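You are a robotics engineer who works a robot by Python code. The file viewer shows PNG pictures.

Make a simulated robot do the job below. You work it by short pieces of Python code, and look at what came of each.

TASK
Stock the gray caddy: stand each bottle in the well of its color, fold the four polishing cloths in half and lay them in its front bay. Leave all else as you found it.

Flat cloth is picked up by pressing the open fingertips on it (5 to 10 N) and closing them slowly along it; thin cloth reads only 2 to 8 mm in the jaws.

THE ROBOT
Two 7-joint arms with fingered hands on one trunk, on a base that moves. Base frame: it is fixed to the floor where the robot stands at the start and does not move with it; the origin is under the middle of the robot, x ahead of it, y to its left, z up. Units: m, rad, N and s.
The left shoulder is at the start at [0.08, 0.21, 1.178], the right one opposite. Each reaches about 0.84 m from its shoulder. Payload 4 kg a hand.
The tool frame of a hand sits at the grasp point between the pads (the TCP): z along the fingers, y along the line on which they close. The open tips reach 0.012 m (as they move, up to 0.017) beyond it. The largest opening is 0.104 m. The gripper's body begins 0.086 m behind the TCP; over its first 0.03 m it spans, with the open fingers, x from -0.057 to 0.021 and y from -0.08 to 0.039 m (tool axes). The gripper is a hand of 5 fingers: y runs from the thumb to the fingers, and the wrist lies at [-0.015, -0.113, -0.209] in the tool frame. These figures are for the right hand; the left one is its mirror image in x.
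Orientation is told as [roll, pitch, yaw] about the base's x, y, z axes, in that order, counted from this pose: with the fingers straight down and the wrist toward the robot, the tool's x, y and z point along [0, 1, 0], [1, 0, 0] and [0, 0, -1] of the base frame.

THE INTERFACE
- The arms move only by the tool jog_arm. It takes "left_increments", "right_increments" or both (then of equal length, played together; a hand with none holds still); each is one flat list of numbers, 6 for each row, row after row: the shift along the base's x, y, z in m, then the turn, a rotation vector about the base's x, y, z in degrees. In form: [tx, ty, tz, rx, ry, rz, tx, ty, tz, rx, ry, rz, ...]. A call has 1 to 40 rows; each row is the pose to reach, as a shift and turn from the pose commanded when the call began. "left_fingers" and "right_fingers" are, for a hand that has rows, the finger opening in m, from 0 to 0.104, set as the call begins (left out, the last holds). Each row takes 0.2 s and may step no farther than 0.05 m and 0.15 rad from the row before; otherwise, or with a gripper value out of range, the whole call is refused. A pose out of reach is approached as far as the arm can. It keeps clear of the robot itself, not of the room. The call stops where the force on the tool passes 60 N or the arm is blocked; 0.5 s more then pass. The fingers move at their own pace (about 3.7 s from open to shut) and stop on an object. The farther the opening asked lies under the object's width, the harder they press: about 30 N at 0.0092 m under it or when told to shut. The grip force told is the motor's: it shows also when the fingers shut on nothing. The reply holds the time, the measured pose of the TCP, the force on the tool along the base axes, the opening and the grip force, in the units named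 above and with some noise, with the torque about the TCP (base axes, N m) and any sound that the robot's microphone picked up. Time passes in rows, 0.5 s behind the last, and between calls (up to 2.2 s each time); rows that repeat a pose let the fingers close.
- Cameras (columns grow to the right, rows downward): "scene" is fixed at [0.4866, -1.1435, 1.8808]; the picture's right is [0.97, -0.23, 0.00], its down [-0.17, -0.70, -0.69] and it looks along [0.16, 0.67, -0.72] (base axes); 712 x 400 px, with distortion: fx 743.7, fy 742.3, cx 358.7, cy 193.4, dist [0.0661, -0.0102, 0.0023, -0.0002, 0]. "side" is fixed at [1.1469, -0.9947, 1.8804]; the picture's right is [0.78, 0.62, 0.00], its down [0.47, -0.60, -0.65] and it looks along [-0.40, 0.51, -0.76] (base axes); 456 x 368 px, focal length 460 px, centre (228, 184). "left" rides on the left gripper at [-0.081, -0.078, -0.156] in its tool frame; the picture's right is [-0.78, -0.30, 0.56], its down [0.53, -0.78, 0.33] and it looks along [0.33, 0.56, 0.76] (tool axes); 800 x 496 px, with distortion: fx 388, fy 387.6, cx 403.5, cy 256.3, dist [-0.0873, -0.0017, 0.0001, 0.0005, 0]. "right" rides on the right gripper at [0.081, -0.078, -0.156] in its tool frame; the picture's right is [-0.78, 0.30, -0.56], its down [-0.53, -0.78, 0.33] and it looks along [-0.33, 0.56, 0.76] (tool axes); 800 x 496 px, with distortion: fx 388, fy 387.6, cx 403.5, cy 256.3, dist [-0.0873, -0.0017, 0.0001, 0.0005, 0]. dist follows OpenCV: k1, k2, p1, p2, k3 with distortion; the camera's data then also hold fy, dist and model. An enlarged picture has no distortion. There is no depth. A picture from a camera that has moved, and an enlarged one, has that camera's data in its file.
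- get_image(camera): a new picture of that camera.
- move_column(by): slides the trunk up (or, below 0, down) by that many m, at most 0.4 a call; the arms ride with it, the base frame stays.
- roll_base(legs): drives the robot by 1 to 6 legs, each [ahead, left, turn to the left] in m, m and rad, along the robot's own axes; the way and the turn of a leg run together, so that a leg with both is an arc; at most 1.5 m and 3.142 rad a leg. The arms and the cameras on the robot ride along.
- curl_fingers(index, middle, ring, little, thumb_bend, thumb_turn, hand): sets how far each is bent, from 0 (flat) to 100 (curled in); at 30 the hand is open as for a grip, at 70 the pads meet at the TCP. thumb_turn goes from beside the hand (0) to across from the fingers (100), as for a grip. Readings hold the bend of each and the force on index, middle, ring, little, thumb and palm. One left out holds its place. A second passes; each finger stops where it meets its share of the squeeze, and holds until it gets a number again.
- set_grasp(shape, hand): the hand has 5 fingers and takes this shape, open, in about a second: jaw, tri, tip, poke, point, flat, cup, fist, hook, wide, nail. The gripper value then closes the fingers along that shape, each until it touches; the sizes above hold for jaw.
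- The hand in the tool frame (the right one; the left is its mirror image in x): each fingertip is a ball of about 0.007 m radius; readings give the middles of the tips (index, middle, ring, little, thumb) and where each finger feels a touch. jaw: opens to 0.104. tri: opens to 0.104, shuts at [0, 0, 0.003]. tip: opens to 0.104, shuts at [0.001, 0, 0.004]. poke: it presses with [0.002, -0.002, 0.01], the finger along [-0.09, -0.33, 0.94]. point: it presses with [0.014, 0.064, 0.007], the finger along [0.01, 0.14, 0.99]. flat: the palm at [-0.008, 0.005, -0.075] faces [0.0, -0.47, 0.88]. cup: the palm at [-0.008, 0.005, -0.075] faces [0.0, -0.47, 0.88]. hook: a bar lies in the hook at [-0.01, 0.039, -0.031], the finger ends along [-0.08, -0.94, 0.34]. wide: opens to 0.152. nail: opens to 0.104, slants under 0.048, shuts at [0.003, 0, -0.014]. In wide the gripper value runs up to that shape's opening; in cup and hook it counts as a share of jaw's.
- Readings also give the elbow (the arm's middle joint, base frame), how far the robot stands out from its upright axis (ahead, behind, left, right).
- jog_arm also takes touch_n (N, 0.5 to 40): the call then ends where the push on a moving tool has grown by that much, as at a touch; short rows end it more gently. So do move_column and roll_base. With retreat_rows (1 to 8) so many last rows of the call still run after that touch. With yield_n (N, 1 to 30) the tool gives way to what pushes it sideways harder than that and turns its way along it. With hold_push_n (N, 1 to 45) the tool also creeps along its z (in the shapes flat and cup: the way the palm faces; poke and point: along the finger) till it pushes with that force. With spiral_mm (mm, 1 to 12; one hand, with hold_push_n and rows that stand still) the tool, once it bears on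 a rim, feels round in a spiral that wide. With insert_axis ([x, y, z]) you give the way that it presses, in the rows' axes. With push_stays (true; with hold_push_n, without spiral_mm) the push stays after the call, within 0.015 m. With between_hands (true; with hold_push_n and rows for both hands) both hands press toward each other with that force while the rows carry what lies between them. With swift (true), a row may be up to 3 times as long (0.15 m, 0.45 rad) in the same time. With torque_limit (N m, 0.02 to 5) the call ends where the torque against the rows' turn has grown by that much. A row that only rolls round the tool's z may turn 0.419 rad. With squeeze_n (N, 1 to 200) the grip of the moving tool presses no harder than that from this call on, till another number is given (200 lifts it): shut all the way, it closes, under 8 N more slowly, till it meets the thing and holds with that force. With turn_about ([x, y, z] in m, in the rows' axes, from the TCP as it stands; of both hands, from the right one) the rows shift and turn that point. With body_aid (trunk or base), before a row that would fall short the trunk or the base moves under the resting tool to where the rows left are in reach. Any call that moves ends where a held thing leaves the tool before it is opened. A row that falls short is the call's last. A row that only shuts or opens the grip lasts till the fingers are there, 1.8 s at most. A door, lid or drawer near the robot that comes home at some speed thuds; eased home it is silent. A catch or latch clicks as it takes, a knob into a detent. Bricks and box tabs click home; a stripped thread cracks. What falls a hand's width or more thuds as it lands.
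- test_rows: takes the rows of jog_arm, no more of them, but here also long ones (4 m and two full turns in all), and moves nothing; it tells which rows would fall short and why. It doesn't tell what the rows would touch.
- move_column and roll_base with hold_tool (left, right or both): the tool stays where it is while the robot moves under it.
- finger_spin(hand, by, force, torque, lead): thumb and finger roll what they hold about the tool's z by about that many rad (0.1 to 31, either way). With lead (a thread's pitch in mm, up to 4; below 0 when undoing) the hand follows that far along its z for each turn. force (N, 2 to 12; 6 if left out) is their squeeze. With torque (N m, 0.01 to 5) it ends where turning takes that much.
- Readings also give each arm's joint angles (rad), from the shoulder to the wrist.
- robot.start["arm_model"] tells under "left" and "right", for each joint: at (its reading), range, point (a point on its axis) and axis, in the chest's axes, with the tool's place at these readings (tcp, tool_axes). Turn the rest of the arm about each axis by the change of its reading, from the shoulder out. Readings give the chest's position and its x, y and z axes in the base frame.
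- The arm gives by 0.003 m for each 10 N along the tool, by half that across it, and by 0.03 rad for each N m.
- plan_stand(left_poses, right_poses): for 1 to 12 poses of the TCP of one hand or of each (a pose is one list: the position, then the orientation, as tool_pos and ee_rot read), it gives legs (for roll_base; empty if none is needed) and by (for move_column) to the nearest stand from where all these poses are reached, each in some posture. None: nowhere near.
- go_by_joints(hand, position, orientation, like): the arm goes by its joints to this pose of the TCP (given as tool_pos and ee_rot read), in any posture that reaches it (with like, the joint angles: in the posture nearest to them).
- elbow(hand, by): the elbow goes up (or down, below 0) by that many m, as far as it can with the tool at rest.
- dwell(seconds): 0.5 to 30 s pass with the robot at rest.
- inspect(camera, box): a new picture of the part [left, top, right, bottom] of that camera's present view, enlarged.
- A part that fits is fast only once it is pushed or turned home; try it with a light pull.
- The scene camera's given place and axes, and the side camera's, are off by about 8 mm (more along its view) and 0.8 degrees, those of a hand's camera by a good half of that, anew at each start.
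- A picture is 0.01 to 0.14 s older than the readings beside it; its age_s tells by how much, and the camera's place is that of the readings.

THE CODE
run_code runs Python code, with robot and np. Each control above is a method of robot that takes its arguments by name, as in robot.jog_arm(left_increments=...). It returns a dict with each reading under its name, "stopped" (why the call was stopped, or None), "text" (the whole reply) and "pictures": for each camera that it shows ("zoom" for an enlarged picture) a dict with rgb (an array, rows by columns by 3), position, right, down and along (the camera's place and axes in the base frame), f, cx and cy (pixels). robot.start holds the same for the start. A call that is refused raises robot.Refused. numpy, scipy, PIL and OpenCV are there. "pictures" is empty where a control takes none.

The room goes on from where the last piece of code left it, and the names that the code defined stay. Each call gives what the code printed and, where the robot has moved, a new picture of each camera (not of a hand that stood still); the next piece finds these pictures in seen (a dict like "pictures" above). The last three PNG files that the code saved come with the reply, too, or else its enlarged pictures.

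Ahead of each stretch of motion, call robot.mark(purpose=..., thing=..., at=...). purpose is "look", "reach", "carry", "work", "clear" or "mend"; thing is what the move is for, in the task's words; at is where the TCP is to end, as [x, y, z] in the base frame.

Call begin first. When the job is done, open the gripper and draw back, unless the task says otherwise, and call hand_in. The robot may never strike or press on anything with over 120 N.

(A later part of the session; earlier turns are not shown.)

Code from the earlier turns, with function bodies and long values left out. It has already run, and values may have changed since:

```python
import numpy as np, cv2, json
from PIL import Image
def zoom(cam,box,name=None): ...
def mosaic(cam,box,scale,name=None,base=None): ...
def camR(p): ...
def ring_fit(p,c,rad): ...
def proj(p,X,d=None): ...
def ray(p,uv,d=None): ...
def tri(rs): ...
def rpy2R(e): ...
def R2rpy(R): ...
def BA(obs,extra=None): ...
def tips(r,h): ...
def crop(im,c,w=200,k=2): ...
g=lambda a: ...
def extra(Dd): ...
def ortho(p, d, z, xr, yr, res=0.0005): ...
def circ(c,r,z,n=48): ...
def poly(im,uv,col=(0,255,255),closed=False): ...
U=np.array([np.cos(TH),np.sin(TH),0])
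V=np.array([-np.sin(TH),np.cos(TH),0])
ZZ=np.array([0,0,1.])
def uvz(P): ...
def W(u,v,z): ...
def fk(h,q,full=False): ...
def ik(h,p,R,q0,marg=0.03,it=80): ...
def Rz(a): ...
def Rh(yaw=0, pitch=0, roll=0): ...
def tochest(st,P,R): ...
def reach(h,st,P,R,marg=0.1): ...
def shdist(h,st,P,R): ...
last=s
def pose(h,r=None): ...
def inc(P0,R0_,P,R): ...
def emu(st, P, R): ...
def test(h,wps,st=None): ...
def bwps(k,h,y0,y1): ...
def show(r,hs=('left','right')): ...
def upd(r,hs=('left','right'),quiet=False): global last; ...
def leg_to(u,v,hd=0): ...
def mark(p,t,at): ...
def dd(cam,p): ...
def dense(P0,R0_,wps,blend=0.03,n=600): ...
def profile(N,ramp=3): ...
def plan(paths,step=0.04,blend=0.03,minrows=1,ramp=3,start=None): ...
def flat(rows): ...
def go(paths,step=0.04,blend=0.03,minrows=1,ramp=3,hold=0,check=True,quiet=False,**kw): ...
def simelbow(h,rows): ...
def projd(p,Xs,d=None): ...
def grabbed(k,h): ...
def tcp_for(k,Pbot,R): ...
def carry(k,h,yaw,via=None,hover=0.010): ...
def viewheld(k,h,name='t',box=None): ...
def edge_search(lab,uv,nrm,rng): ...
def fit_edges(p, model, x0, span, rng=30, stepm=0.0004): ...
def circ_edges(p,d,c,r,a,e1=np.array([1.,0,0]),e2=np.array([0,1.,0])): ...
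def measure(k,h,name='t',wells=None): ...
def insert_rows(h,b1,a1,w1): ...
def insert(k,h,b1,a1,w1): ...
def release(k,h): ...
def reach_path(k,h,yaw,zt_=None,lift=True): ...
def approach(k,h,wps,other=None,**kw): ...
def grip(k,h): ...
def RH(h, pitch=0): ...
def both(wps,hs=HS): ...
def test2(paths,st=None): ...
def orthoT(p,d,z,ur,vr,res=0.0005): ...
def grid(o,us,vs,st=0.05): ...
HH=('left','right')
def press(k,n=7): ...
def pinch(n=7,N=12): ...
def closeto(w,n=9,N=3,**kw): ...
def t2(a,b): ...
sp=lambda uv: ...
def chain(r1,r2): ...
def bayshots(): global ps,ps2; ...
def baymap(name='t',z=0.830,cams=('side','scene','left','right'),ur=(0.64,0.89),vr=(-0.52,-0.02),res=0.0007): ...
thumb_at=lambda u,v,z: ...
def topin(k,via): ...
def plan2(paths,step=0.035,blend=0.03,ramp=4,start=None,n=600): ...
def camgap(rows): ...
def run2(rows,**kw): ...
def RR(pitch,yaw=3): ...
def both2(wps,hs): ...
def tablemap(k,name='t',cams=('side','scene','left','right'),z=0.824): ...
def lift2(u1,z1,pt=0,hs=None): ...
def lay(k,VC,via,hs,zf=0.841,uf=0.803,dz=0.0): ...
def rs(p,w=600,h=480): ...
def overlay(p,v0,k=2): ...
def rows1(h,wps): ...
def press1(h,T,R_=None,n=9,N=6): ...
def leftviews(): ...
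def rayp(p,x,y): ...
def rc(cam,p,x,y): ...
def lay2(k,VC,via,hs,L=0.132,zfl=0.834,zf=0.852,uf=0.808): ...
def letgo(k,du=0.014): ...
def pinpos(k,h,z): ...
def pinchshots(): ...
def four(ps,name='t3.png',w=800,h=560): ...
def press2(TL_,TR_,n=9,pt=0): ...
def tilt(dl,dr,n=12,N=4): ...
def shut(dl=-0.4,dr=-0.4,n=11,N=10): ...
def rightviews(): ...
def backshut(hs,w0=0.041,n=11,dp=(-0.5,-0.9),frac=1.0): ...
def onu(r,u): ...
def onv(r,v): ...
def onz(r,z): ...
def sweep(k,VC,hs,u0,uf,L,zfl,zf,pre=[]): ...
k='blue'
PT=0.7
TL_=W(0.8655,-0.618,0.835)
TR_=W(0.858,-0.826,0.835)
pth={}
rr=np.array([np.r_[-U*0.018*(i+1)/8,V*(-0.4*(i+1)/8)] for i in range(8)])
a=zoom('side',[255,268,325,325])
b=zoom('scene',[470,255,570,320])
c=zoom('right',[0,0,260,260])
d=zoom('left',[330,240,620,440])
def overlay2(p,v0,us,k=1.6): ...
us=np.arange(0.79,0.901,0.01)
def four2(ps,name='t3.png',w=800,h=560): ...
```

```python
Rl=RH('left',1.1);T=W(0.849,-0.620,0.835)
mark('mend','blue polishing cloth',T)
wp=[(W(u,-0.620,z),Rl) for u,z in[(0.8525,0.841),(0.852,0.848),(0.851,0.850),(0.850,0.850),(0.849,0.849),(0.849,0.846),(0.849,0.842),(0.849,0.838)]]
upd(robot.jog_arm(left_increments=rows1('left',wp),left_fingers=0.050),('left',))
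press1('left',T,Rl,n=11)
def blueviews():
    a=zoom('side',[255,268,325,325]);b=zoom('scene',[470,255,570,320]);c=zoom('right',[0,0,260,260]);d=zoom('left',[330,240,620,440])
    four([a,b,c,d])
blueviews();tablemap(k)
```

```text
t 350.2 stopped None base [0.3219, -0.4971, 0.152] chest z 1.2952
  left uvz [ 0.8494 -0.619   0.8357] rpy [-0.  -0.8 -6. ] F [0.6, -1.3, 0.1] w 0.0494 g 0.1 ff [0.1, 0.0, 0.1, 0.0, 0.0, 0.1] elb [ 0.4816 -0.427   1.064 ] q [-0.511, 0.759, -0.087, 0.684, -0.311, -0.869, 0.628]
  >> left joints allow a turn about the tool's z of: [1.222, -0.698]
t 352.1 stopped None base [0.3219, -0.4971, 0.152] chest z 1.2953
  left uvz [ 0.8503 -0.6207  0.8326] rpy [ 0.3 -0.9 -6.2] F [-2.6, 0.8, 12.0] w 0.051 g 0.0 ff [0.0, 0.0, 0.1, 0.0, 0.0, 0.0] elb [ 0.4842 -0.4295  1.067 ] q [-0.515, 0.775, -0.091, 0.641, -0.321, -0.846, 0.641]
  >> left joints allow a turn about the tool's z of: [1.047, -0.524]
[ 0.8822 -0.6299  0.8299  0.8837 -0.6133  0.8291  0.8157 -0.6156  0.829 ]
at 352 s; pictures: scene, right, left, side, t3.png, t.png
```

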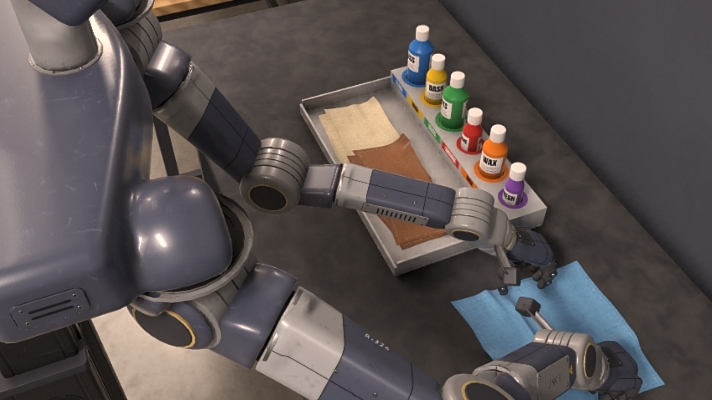

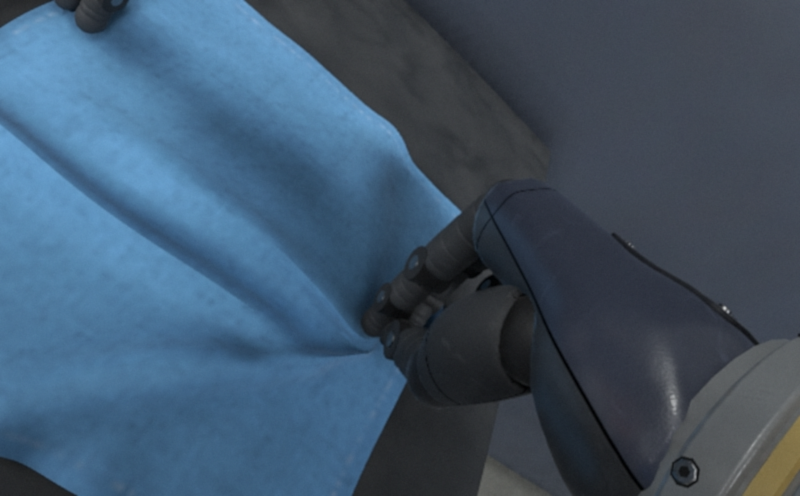

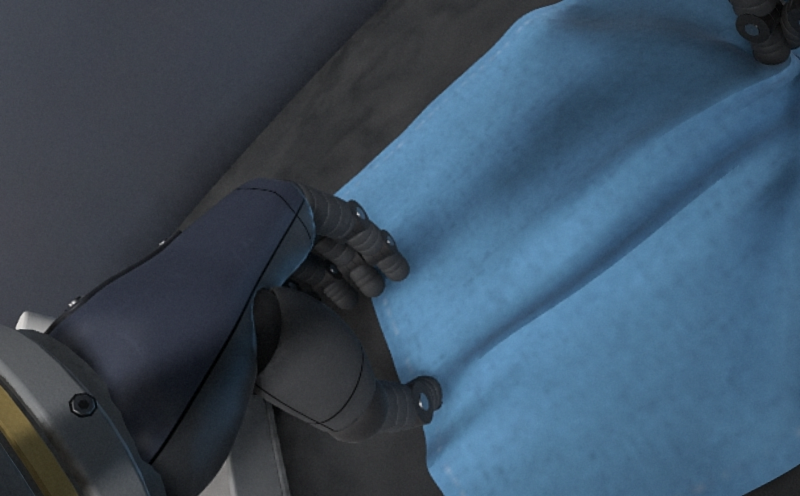

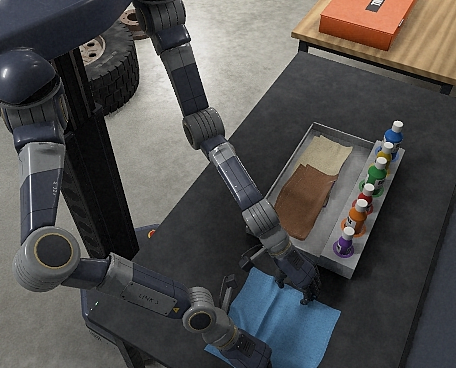

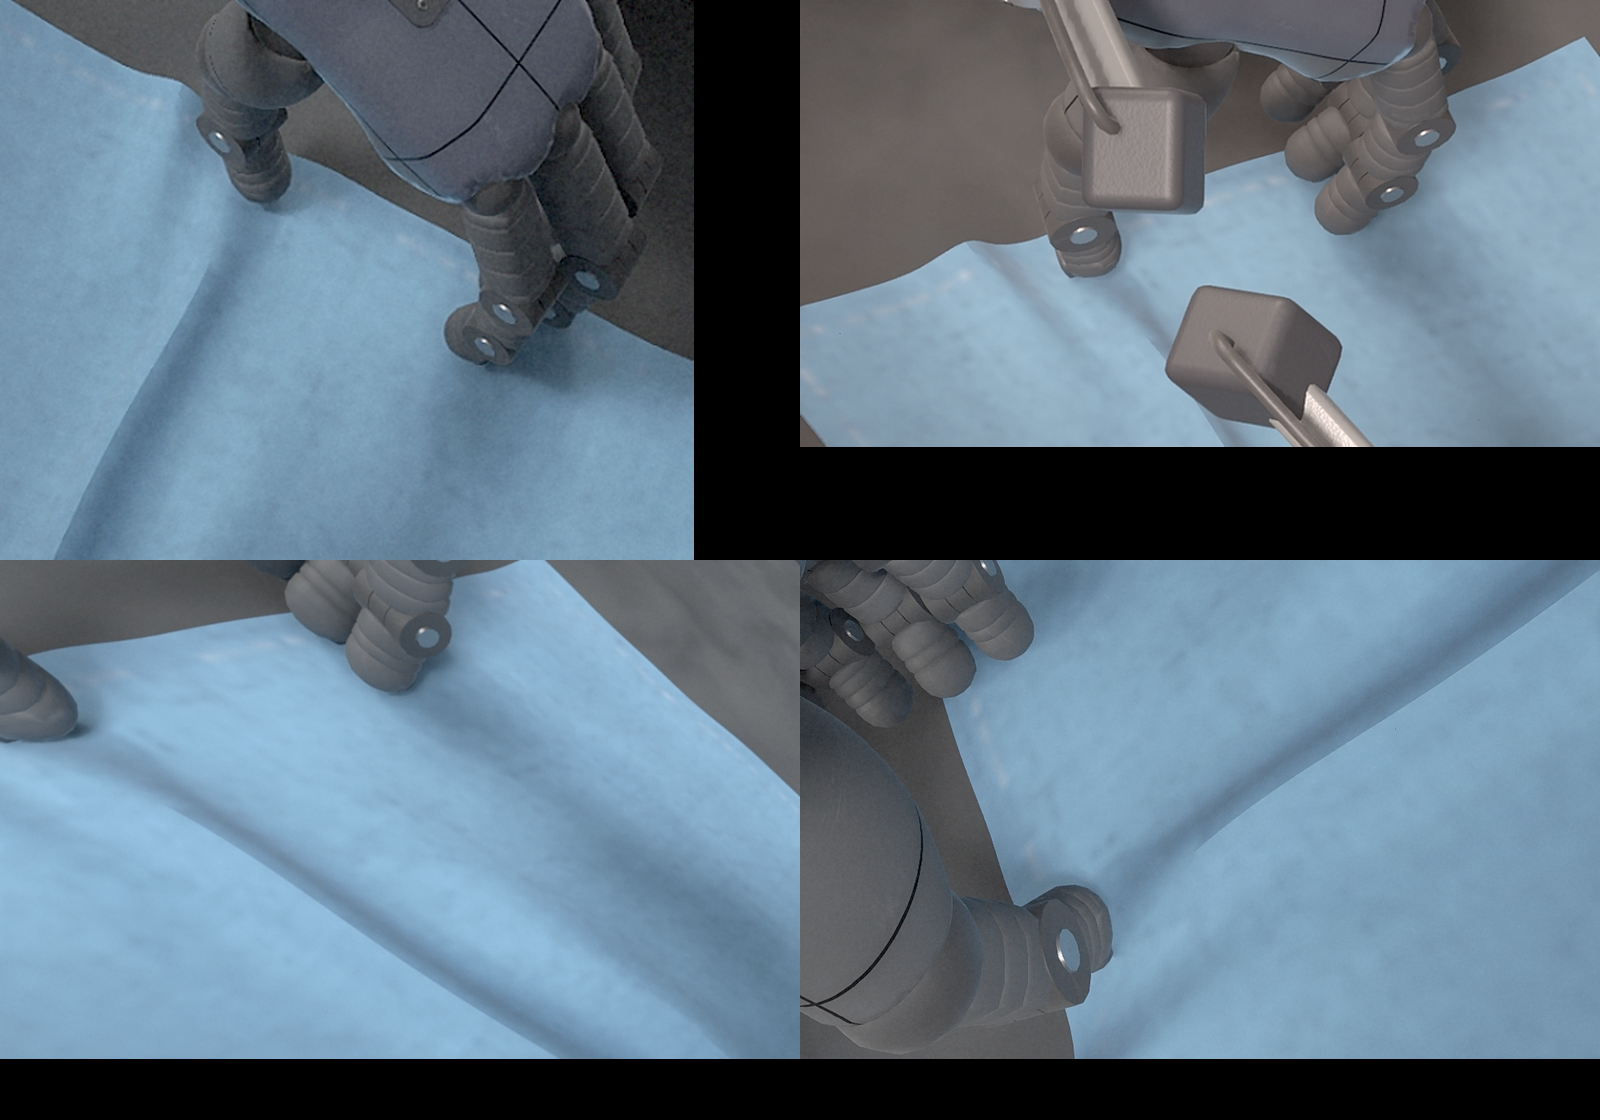

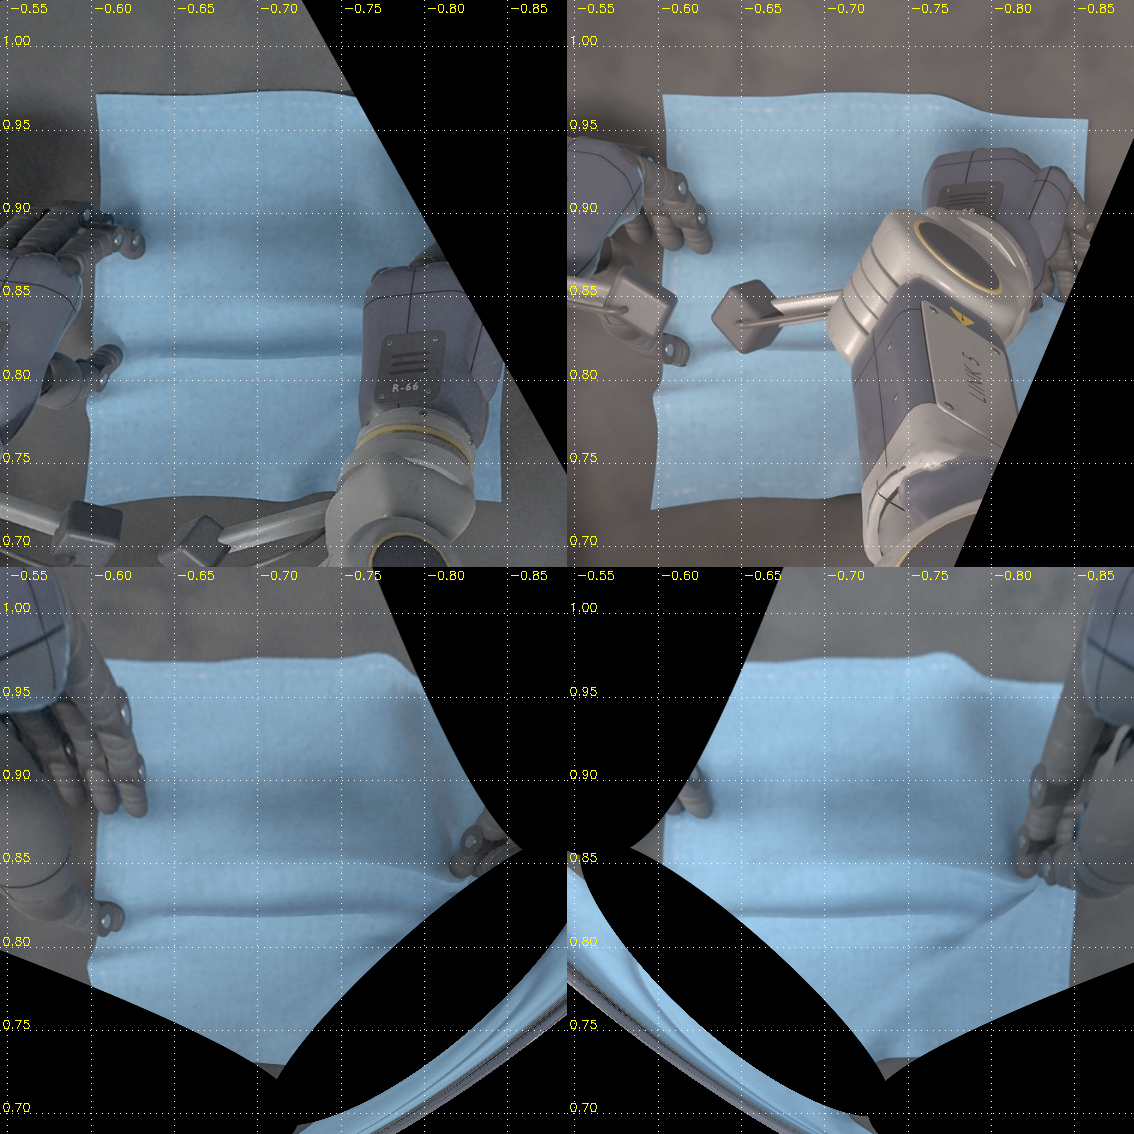

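```python
N=9;rows=[np.r_[(-U*0.012-V*0.002)*min(1,max(0,(i-0.5)/(N-1))),V*(-0.35*min(1,(i+1)/N))] for i in range(N+3)]
upd(robot.jog_arm(left_increments=[float(x) for x in np.ravel(rows)],left_fingers=0.0,hold_push_n=11,squeeze_n=25))
for h in HH: print(last[h+'_fingertips'])
blueviews();tablemap(k)
```

```text
t 356.6 stopped None base [0.3219, -0.4971, 0.152] chest z 1.2952
  left uvz [ 0.8418 -0.6226  0.8332] rpy [ 0.2 -2.4 -6. ] F [5.8, 1.7, 11.5] w 0.0 g 25.2 ff [0.1, 0.0, 0.0, 0.1, 0.1, 0.0] elb [ 0.4729 -0.4246  1.057 ] q [-0.525, 0.723, -0.099, 0.721, -0.347, -0.859, 0.67]
  right uvz [ 0.8441 -0.8259  0.8331] rpy [ 0.1 -1.3  5.9] F [1.5, 0.9, 4.8] w 0.0011 g 24.6 ff [0.0, 0.0, 0.0, 0.0, 0.1, 0.0] elb [ 0.5062 -0.966   1.212 ] q [0.759, 1.257, -2.105, 1.061, 0.991, -0.358, 0.74]
  >> left joints allow a turn about the tool's z of: [1.222, -0.698]
[[-0.0065, -0.0045, 0.0022], [0.0102, 0.0012, 0.0053], [0.0273, 0.0004, -0.0005], [0.042, 0.0023, -0.0117], [0.0031, -0.0075, 0.0012]]
[[0.0054, 0.0004, 0.0038], [-0.0113, 0.011, 0.003], [-0.0271, 0.0027, -0.0001], [-0.0433, 0.0026, -0.0113], [-0.0023, 0.0022, -0.0017]]
at 357 s; pictures: scene, left, side, t3.png, t.png
```

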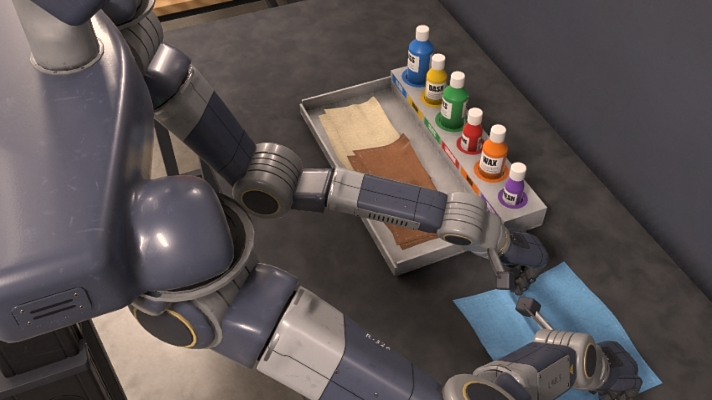

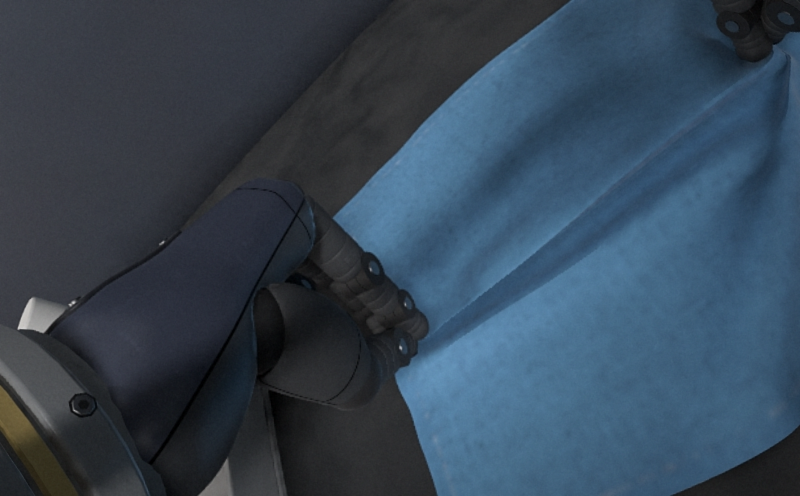

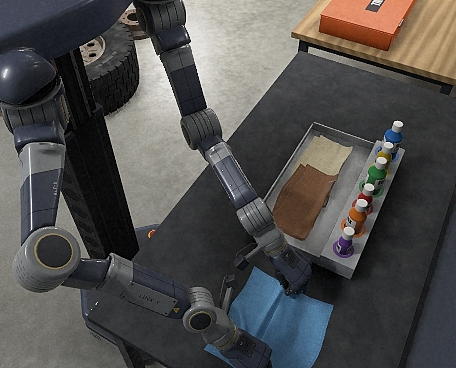

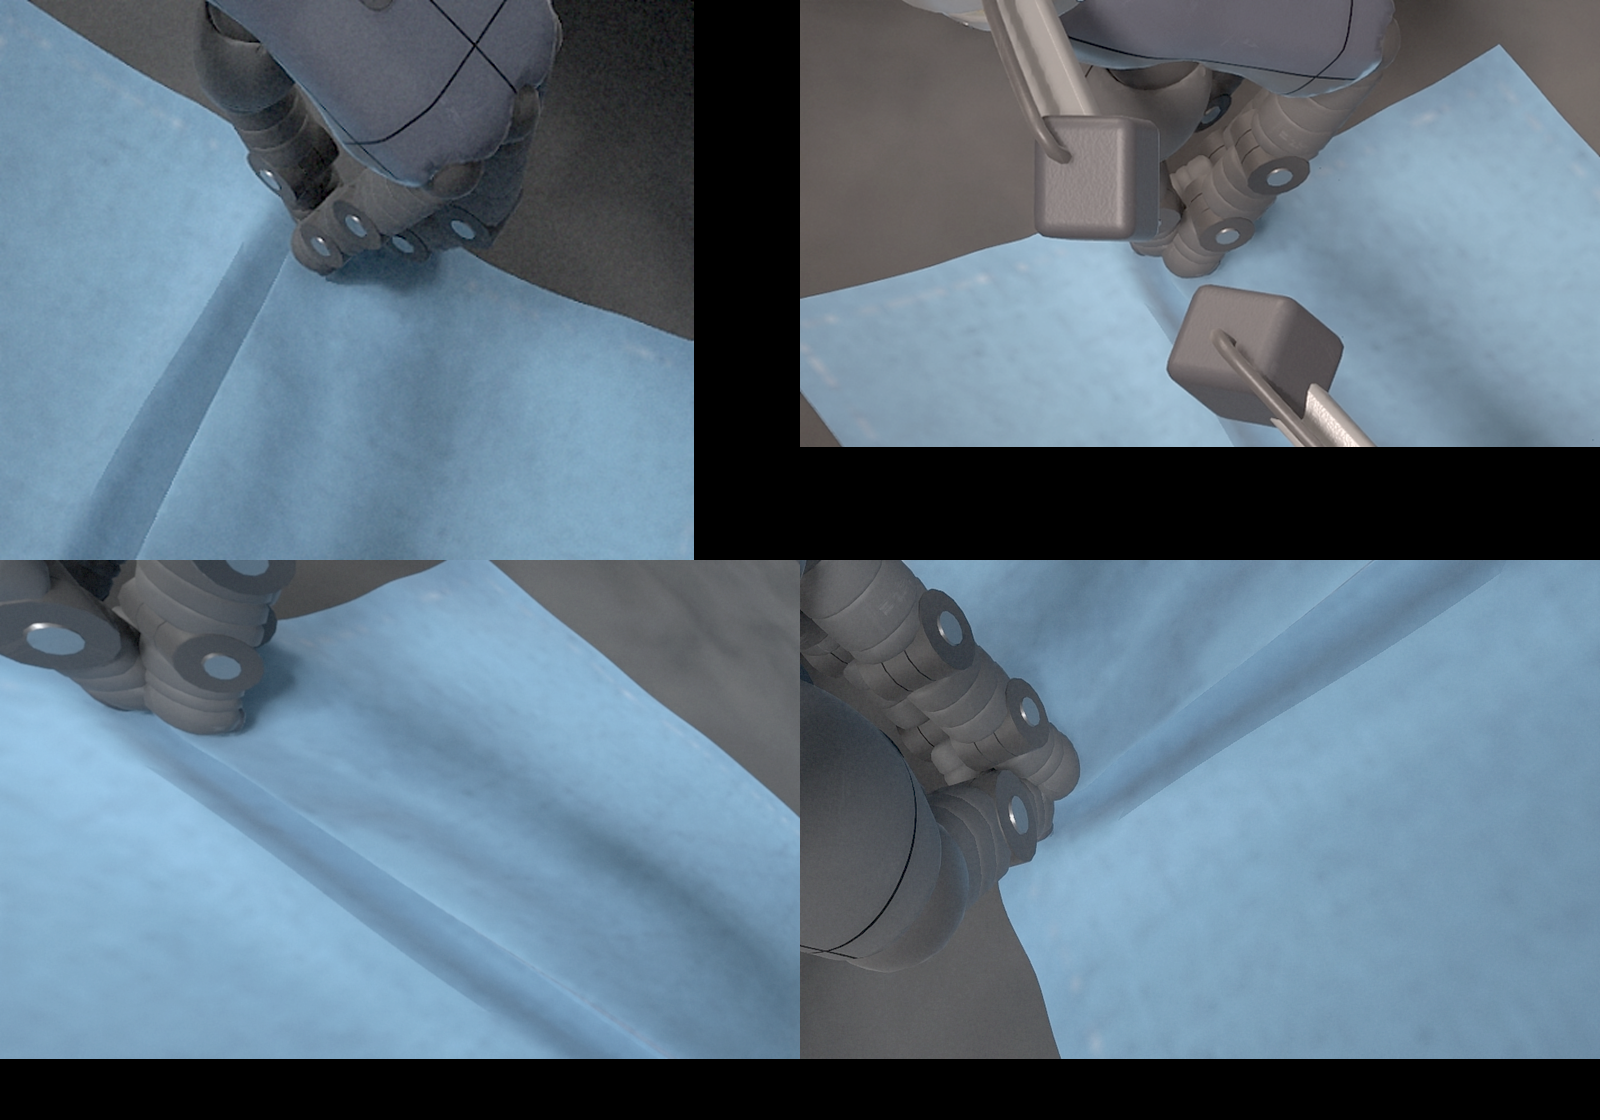

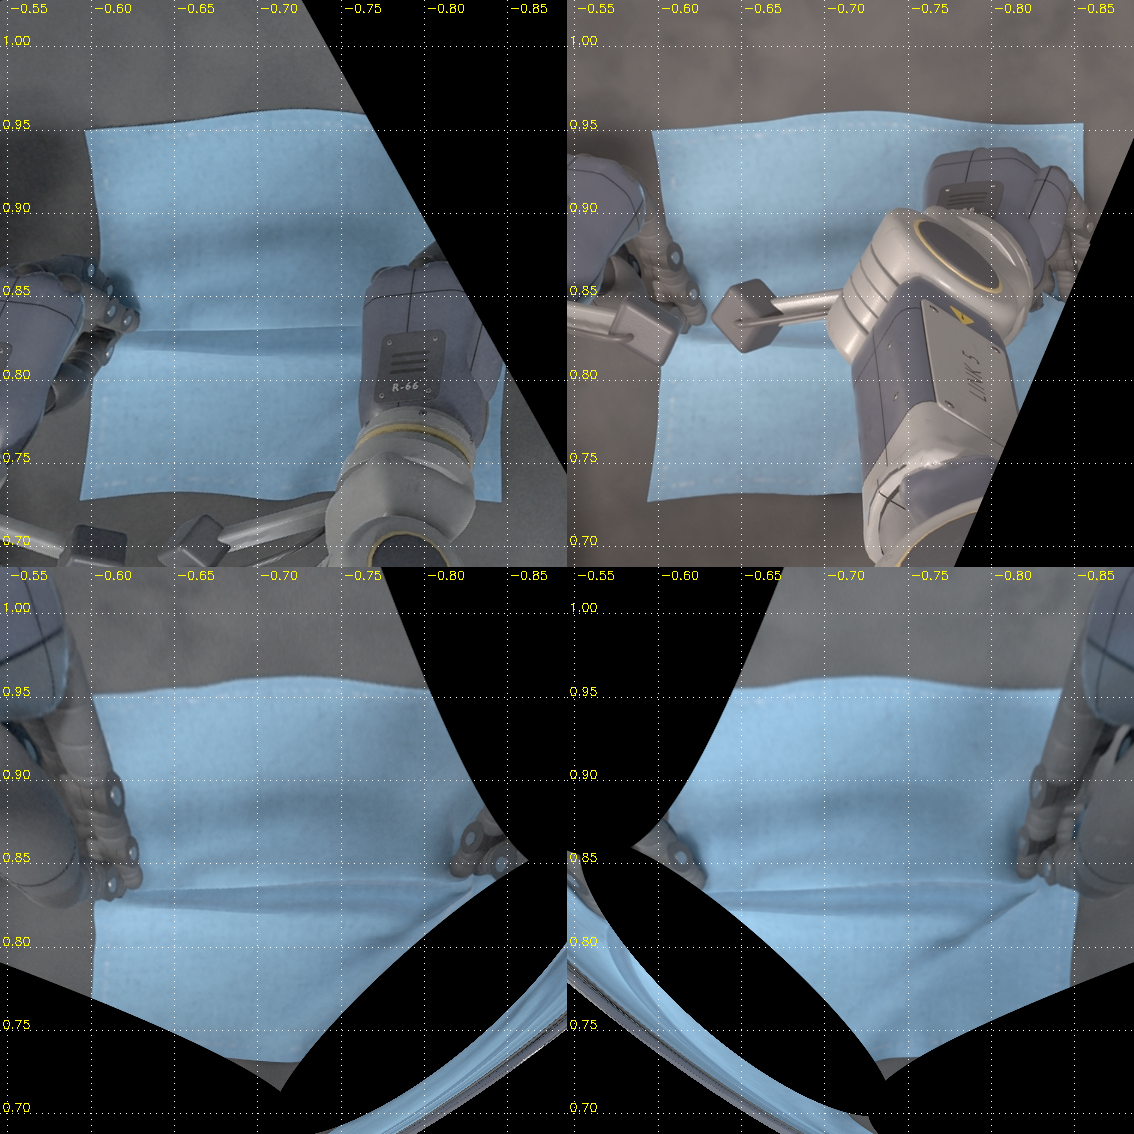

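```python
mark('work','blue polishing cloth',pose('right')[0]+0.03*ZZ)
rows={h:np.array([np.r_[b*ZZ*sc,0,0,0] for b in (0.004,0.010,0.017,0.024,0.029)]) for h,sc in(('left',1.1),('right',1.0))}
upd(robot.jog_arm(**flat(rows)))
for h in HH: print(last[h+'_fingertips'])
blueviews();tablemap(k)
```

```text
t 358.0 stopped None base [0.3219, -0.4972, 0.152] chest z 1.2952
  left uvz [ 0.8376 -0.6219  0.8566] rpy [ 0.3 -1.5 -6. ] F [0.6, -0.8, -1.6] w 0.0 g 25.0 ff [0.0, 0.0, 0.0, 0.0, 0.0, 0.0] elb [ 0.4701 -0.4231  1.055 ] q [-0.525, 0.712, -0.093, 0.826, -0.316, -0.958, 0.62]
  right uvz [ 0.8437 -0.8279  0.8594] rpy [-0.  -1.1  5.8] F [1.6, -1.3, -2.4] w 0.001 g 24.9 ff [0.1, 0.0, 0.0, 0.1, 0.0, 0.0] elb [ 0.5016 -0.9754  1.229 ] q [0.791, 1.314, -2.084, 1.141, 1.014, -0.41, 0.737]
  >> left joints allow a turn about the tool's z of: [1.396, -0.873] | right joints allow a turn about the tool's z of: [1.92, 0.0]
[[-0.0061, -0.006, 0.0007], [0.0096, 0.0028, 0.0064], [0.0273, 0.0004, -0.0005], [0.042, 0.0023, -0.0117], [0.0028, -0.0035, -0.0006]]
[[0.0057, -0.0007, 0.003], [-0.0113, 0.011, 0.003], [-0.0271, 0.0027, -0.0001], [-0.0433, 0.0026, -0.0113], [-0.0023, 0.0022, -0.0017]]
at 358 s; pictures: scene, right, left, side, t3.png, t.png
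```

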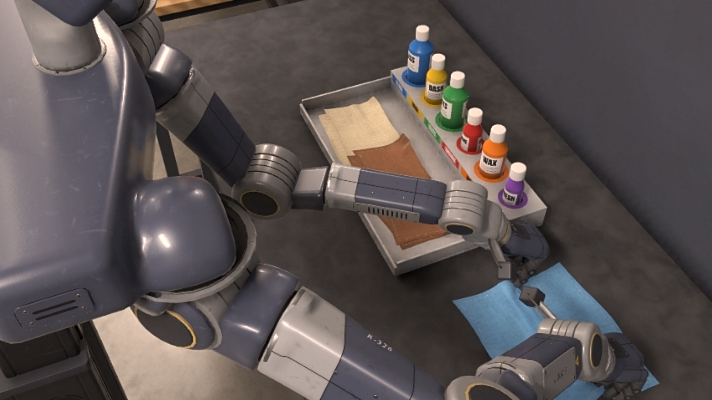

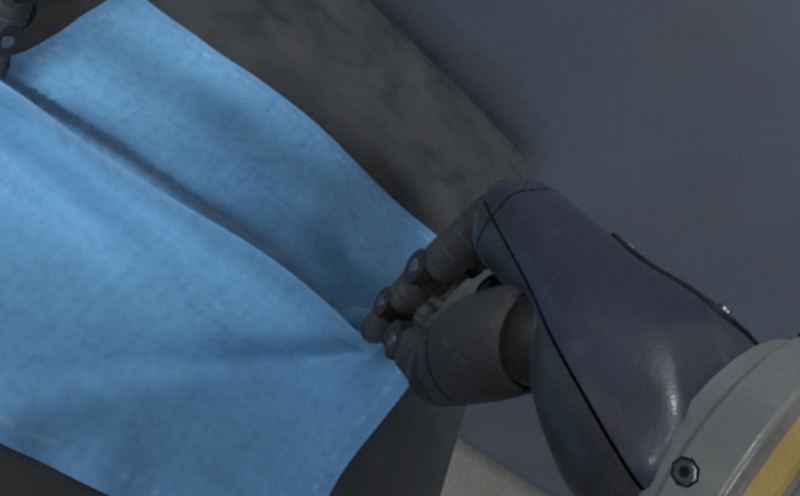

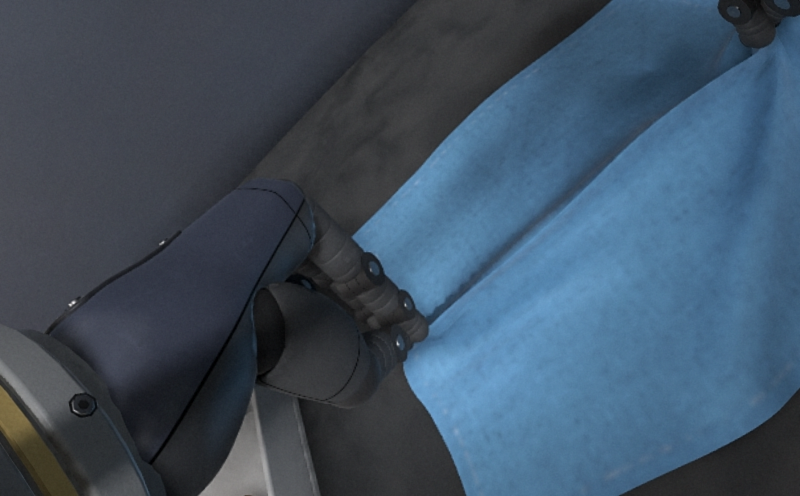

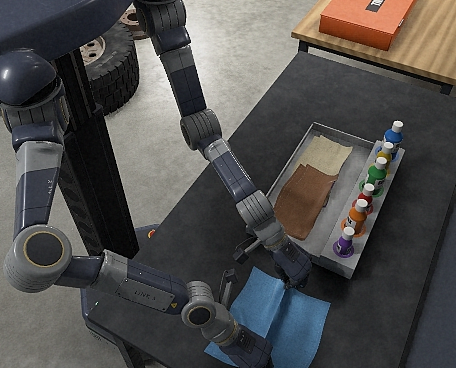

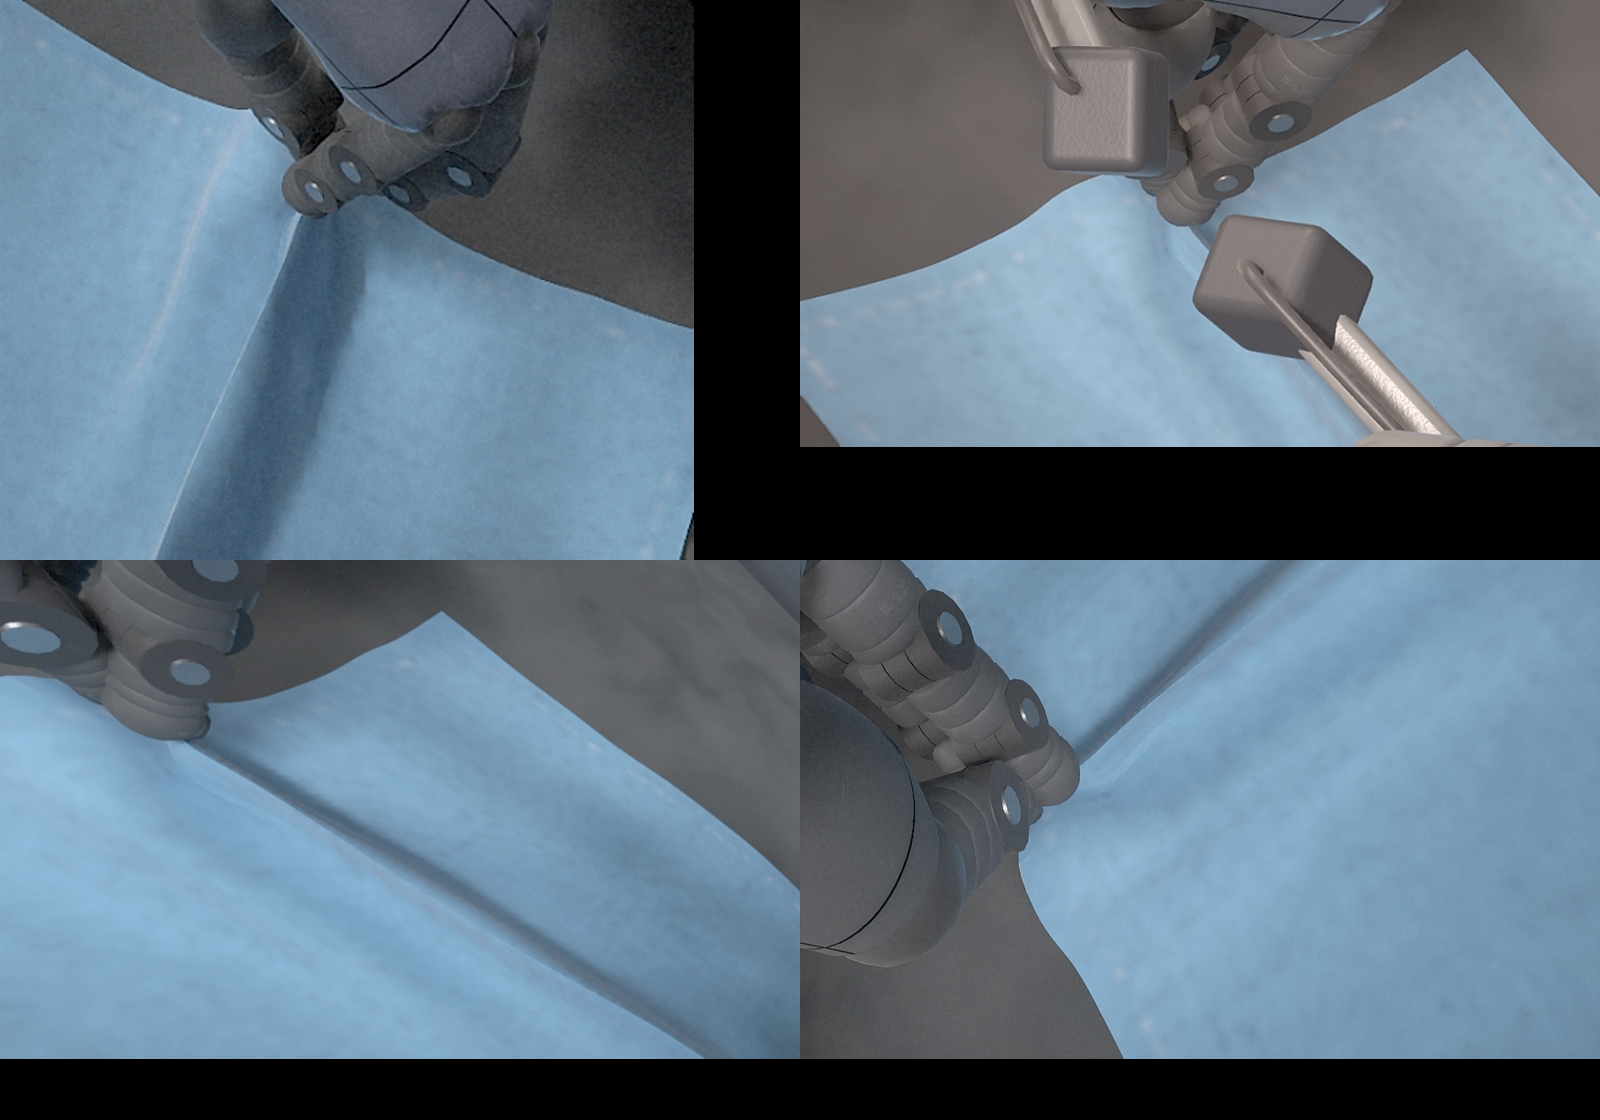

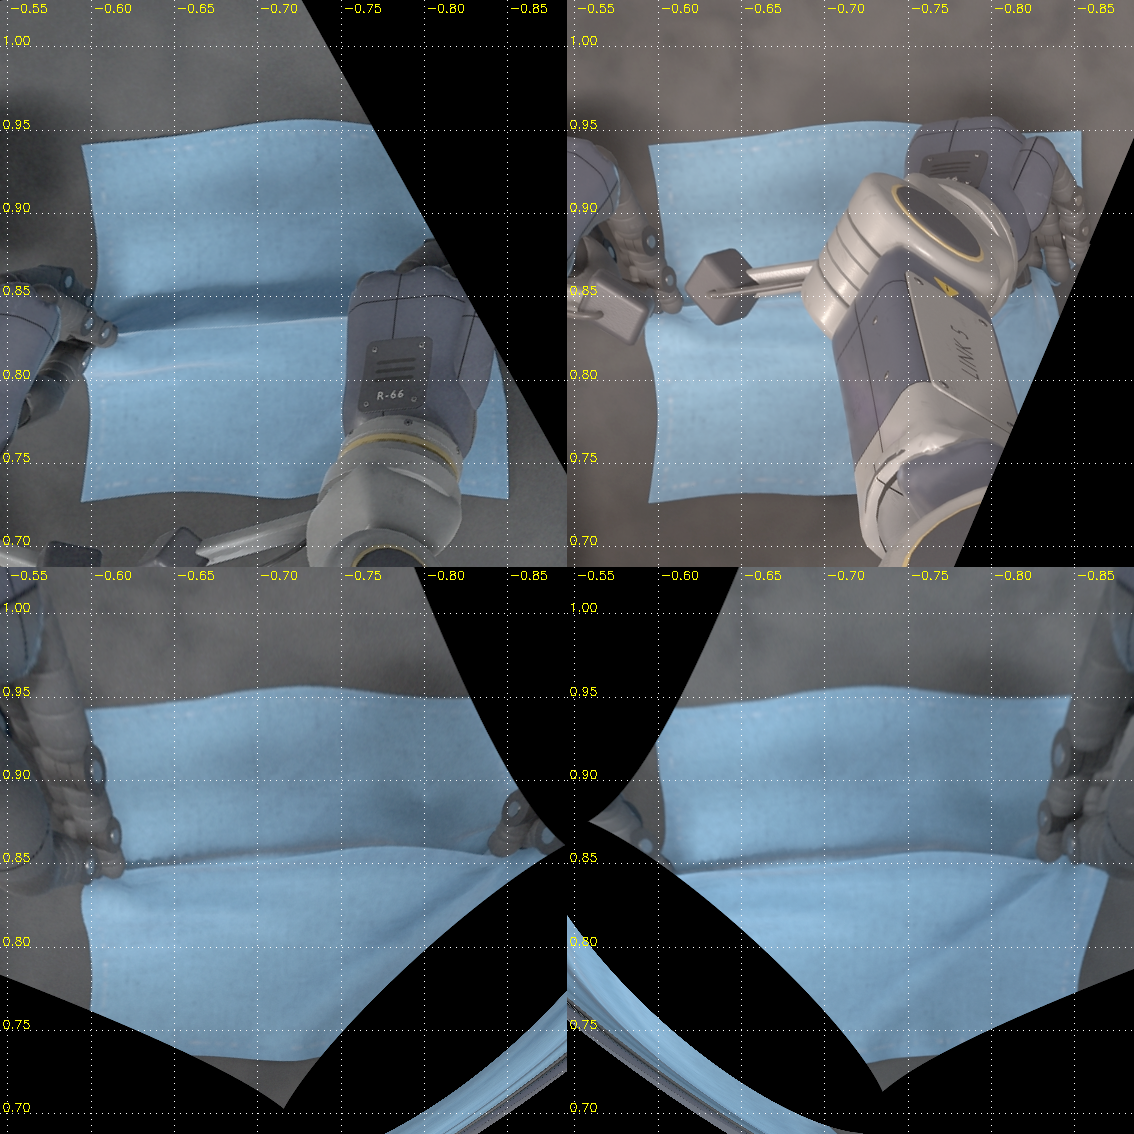

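```python
mark('carry','blue polishing cloth',W(0.812,-0.44,0.852))
pth=both2([(0.838,-0.725,0.89,0.6),(0.82,-0.724,0.955,0),(0.785,-0.705,1.012,0),(0.72,-0.56,1.022,0),(0.690,-0.40,1.02,0),(0.688,-0.336,1.012,0)],0.102)
pth['left']=[(P+min(i,3)*0.002*ZZ,R) for i,(P,R) in enumerate(pth['left'])]
run2(plan2(pth,0.026,0.04,ramp=5))
a=zoom('side',[215,110,345,250]);b=zoom('scene',[260,60,470,250]);c=zoom('left',[380,0,800,430]);d=zoom('right',[0,0,420,430])
four([a,b,c,d])
```

```text
rows 26 camera gap 0.059
t 364.3 stopped None base [0.3219, -0.4971, 0.152] chest z 1.2954
  left uvz [ 0.6881 -0.2343  1.0182] rpy [ 0.2  0.  -5.9] F [0.8, -1.2, 0.7] w 0.0 g 24.8 ff [0.0, 0.1, 0.1, 0.0, 0.0, 0.0] elb [ 0.4041 -0.3242  1.009 ] q [0.175, 0.368, 0.326, 1.981, 0.239, -1.777, -0.494]
  right uvz [ 0.6886 -0.438   1.0113] rpy [ 0.  -0.1  6.3] F [-0.4, 0.8, -0.1] w 0.001 g 24.9 ff [0.0, 0.0, 0.1, 0.0, 0.0, 0.0] elb [ 0.6112 -0.7572  1.288 ] q [-0.059, 1.532, -1.799, 1.567, 0.866, -1.358, 1.672]
  >> left joints allow a turn about the tool's z of: [3.316, -2.094] | right joints allow a turn about the tool's z of: [1.92, -3.142]
at 365 s; pictures: scene, right, left, side, t3.png
```

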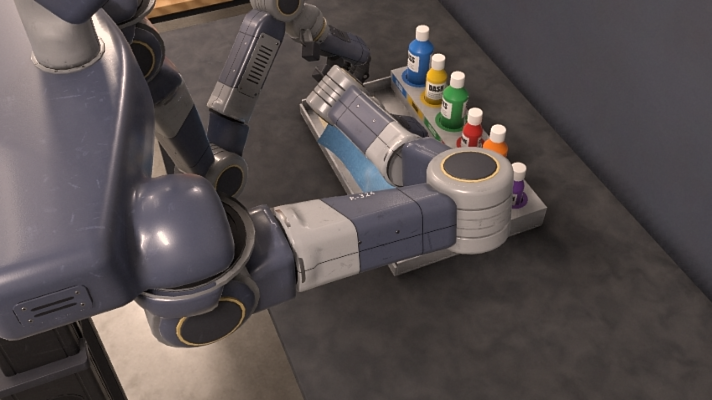

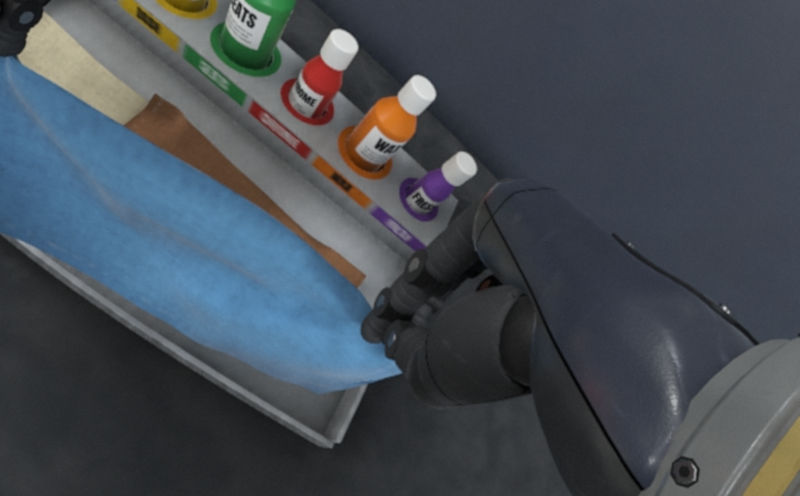

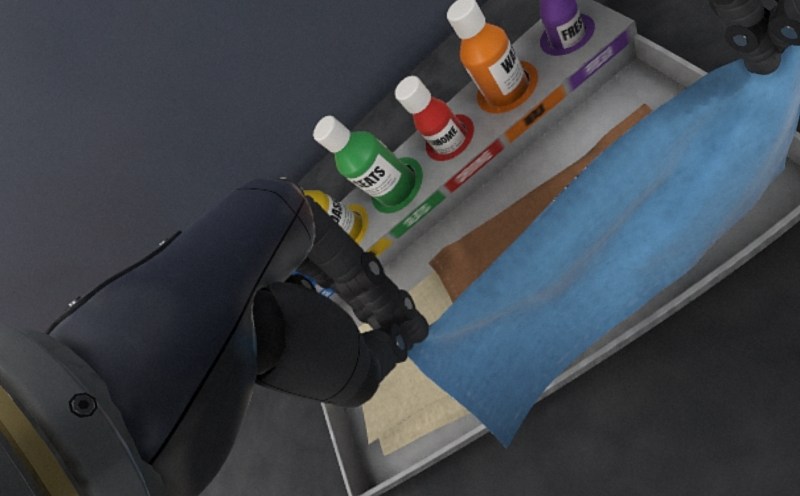

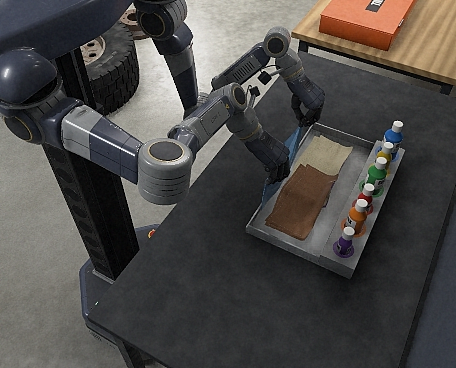

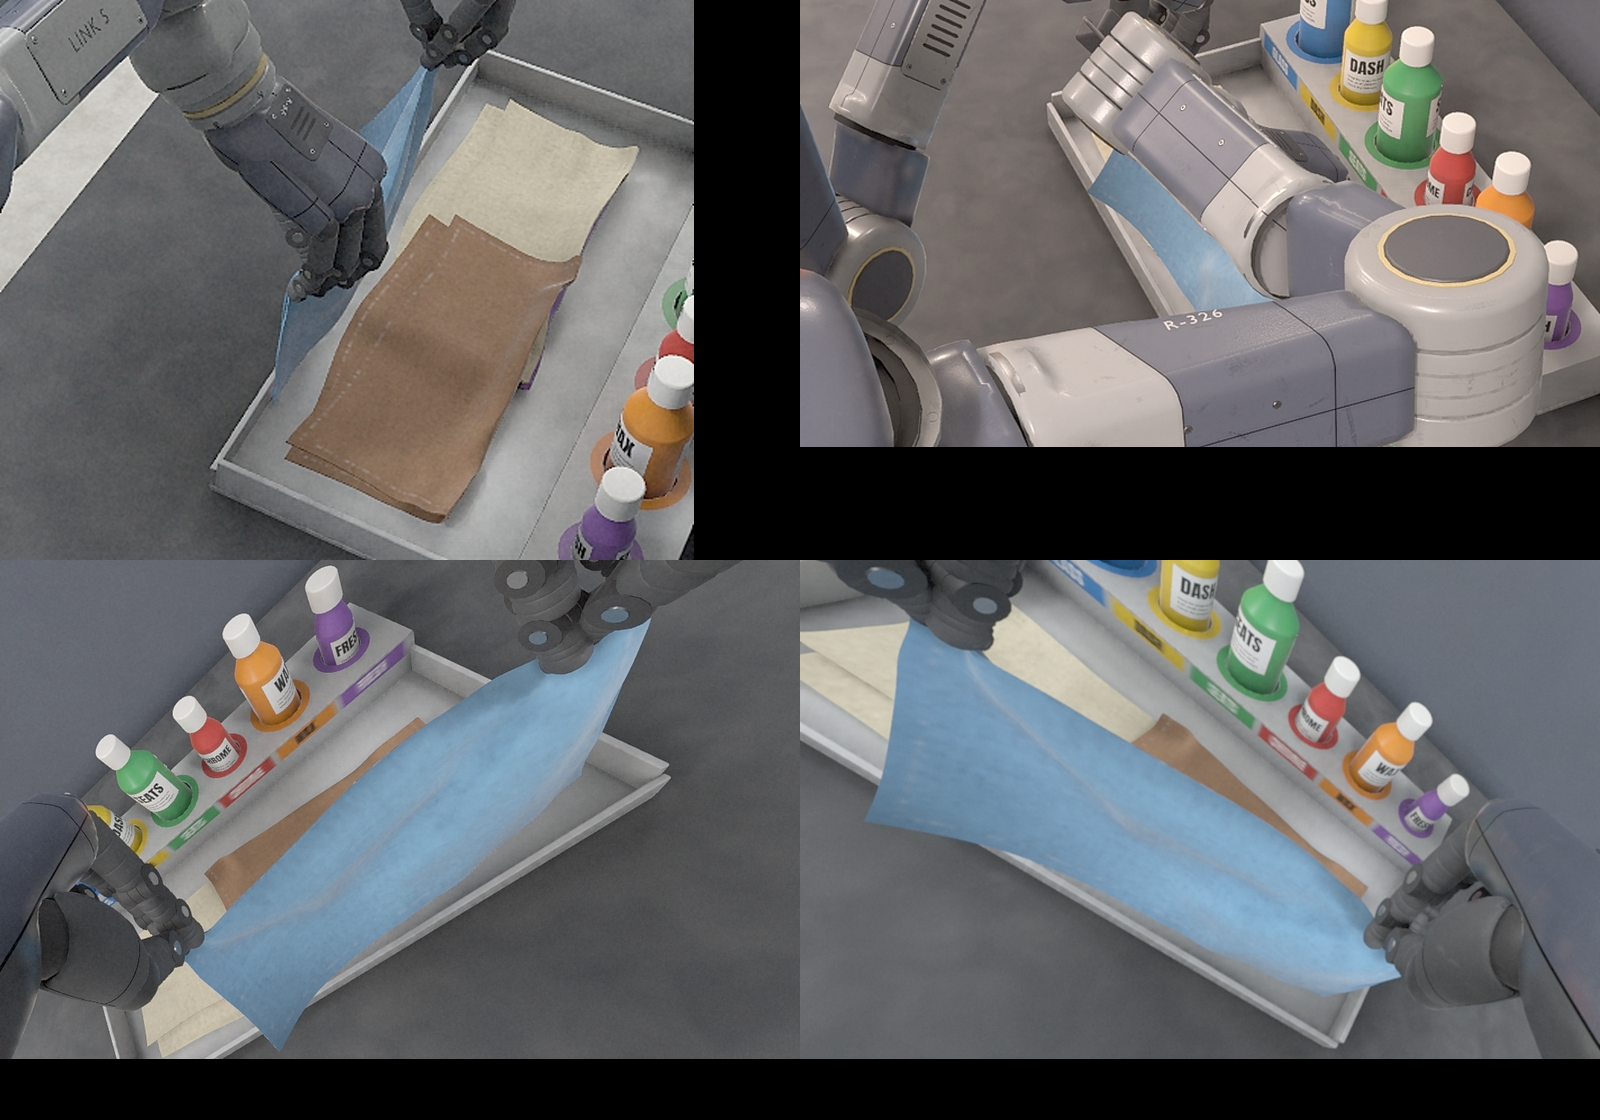

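```python
print(c['rgb'].shape,a['rgb'].shape)
print('near-left',uvz(tri([rc('left',c,279,489),rc('right',d,66,262)])))
print('near-right',uvz(tri([rc('left',c,582,213),rc('right',d,522,435)])))
a1=zoom('side',[272,112,322,172]);b1=zoom('side',[250,160,300,215])
o=np.zeros((368,912,3),np.uint8);o[:,:456]=g(a1['rgb']);o[:,456:]=g(b1['rgb'])
Image.fromarray(cv2.resize(o,None,fx=1.8,fy=1.8,interpolation=cv2.INTER_CUBIC)).save('t3.png')
```

```text
(499, 800, 3) (368, 456, 3)
near-left [ 0.6296 -0.211   0.9017]
near-right [ 0.6769 -0.4592  0.8951]
at 365 s; pictures: t3.png
```

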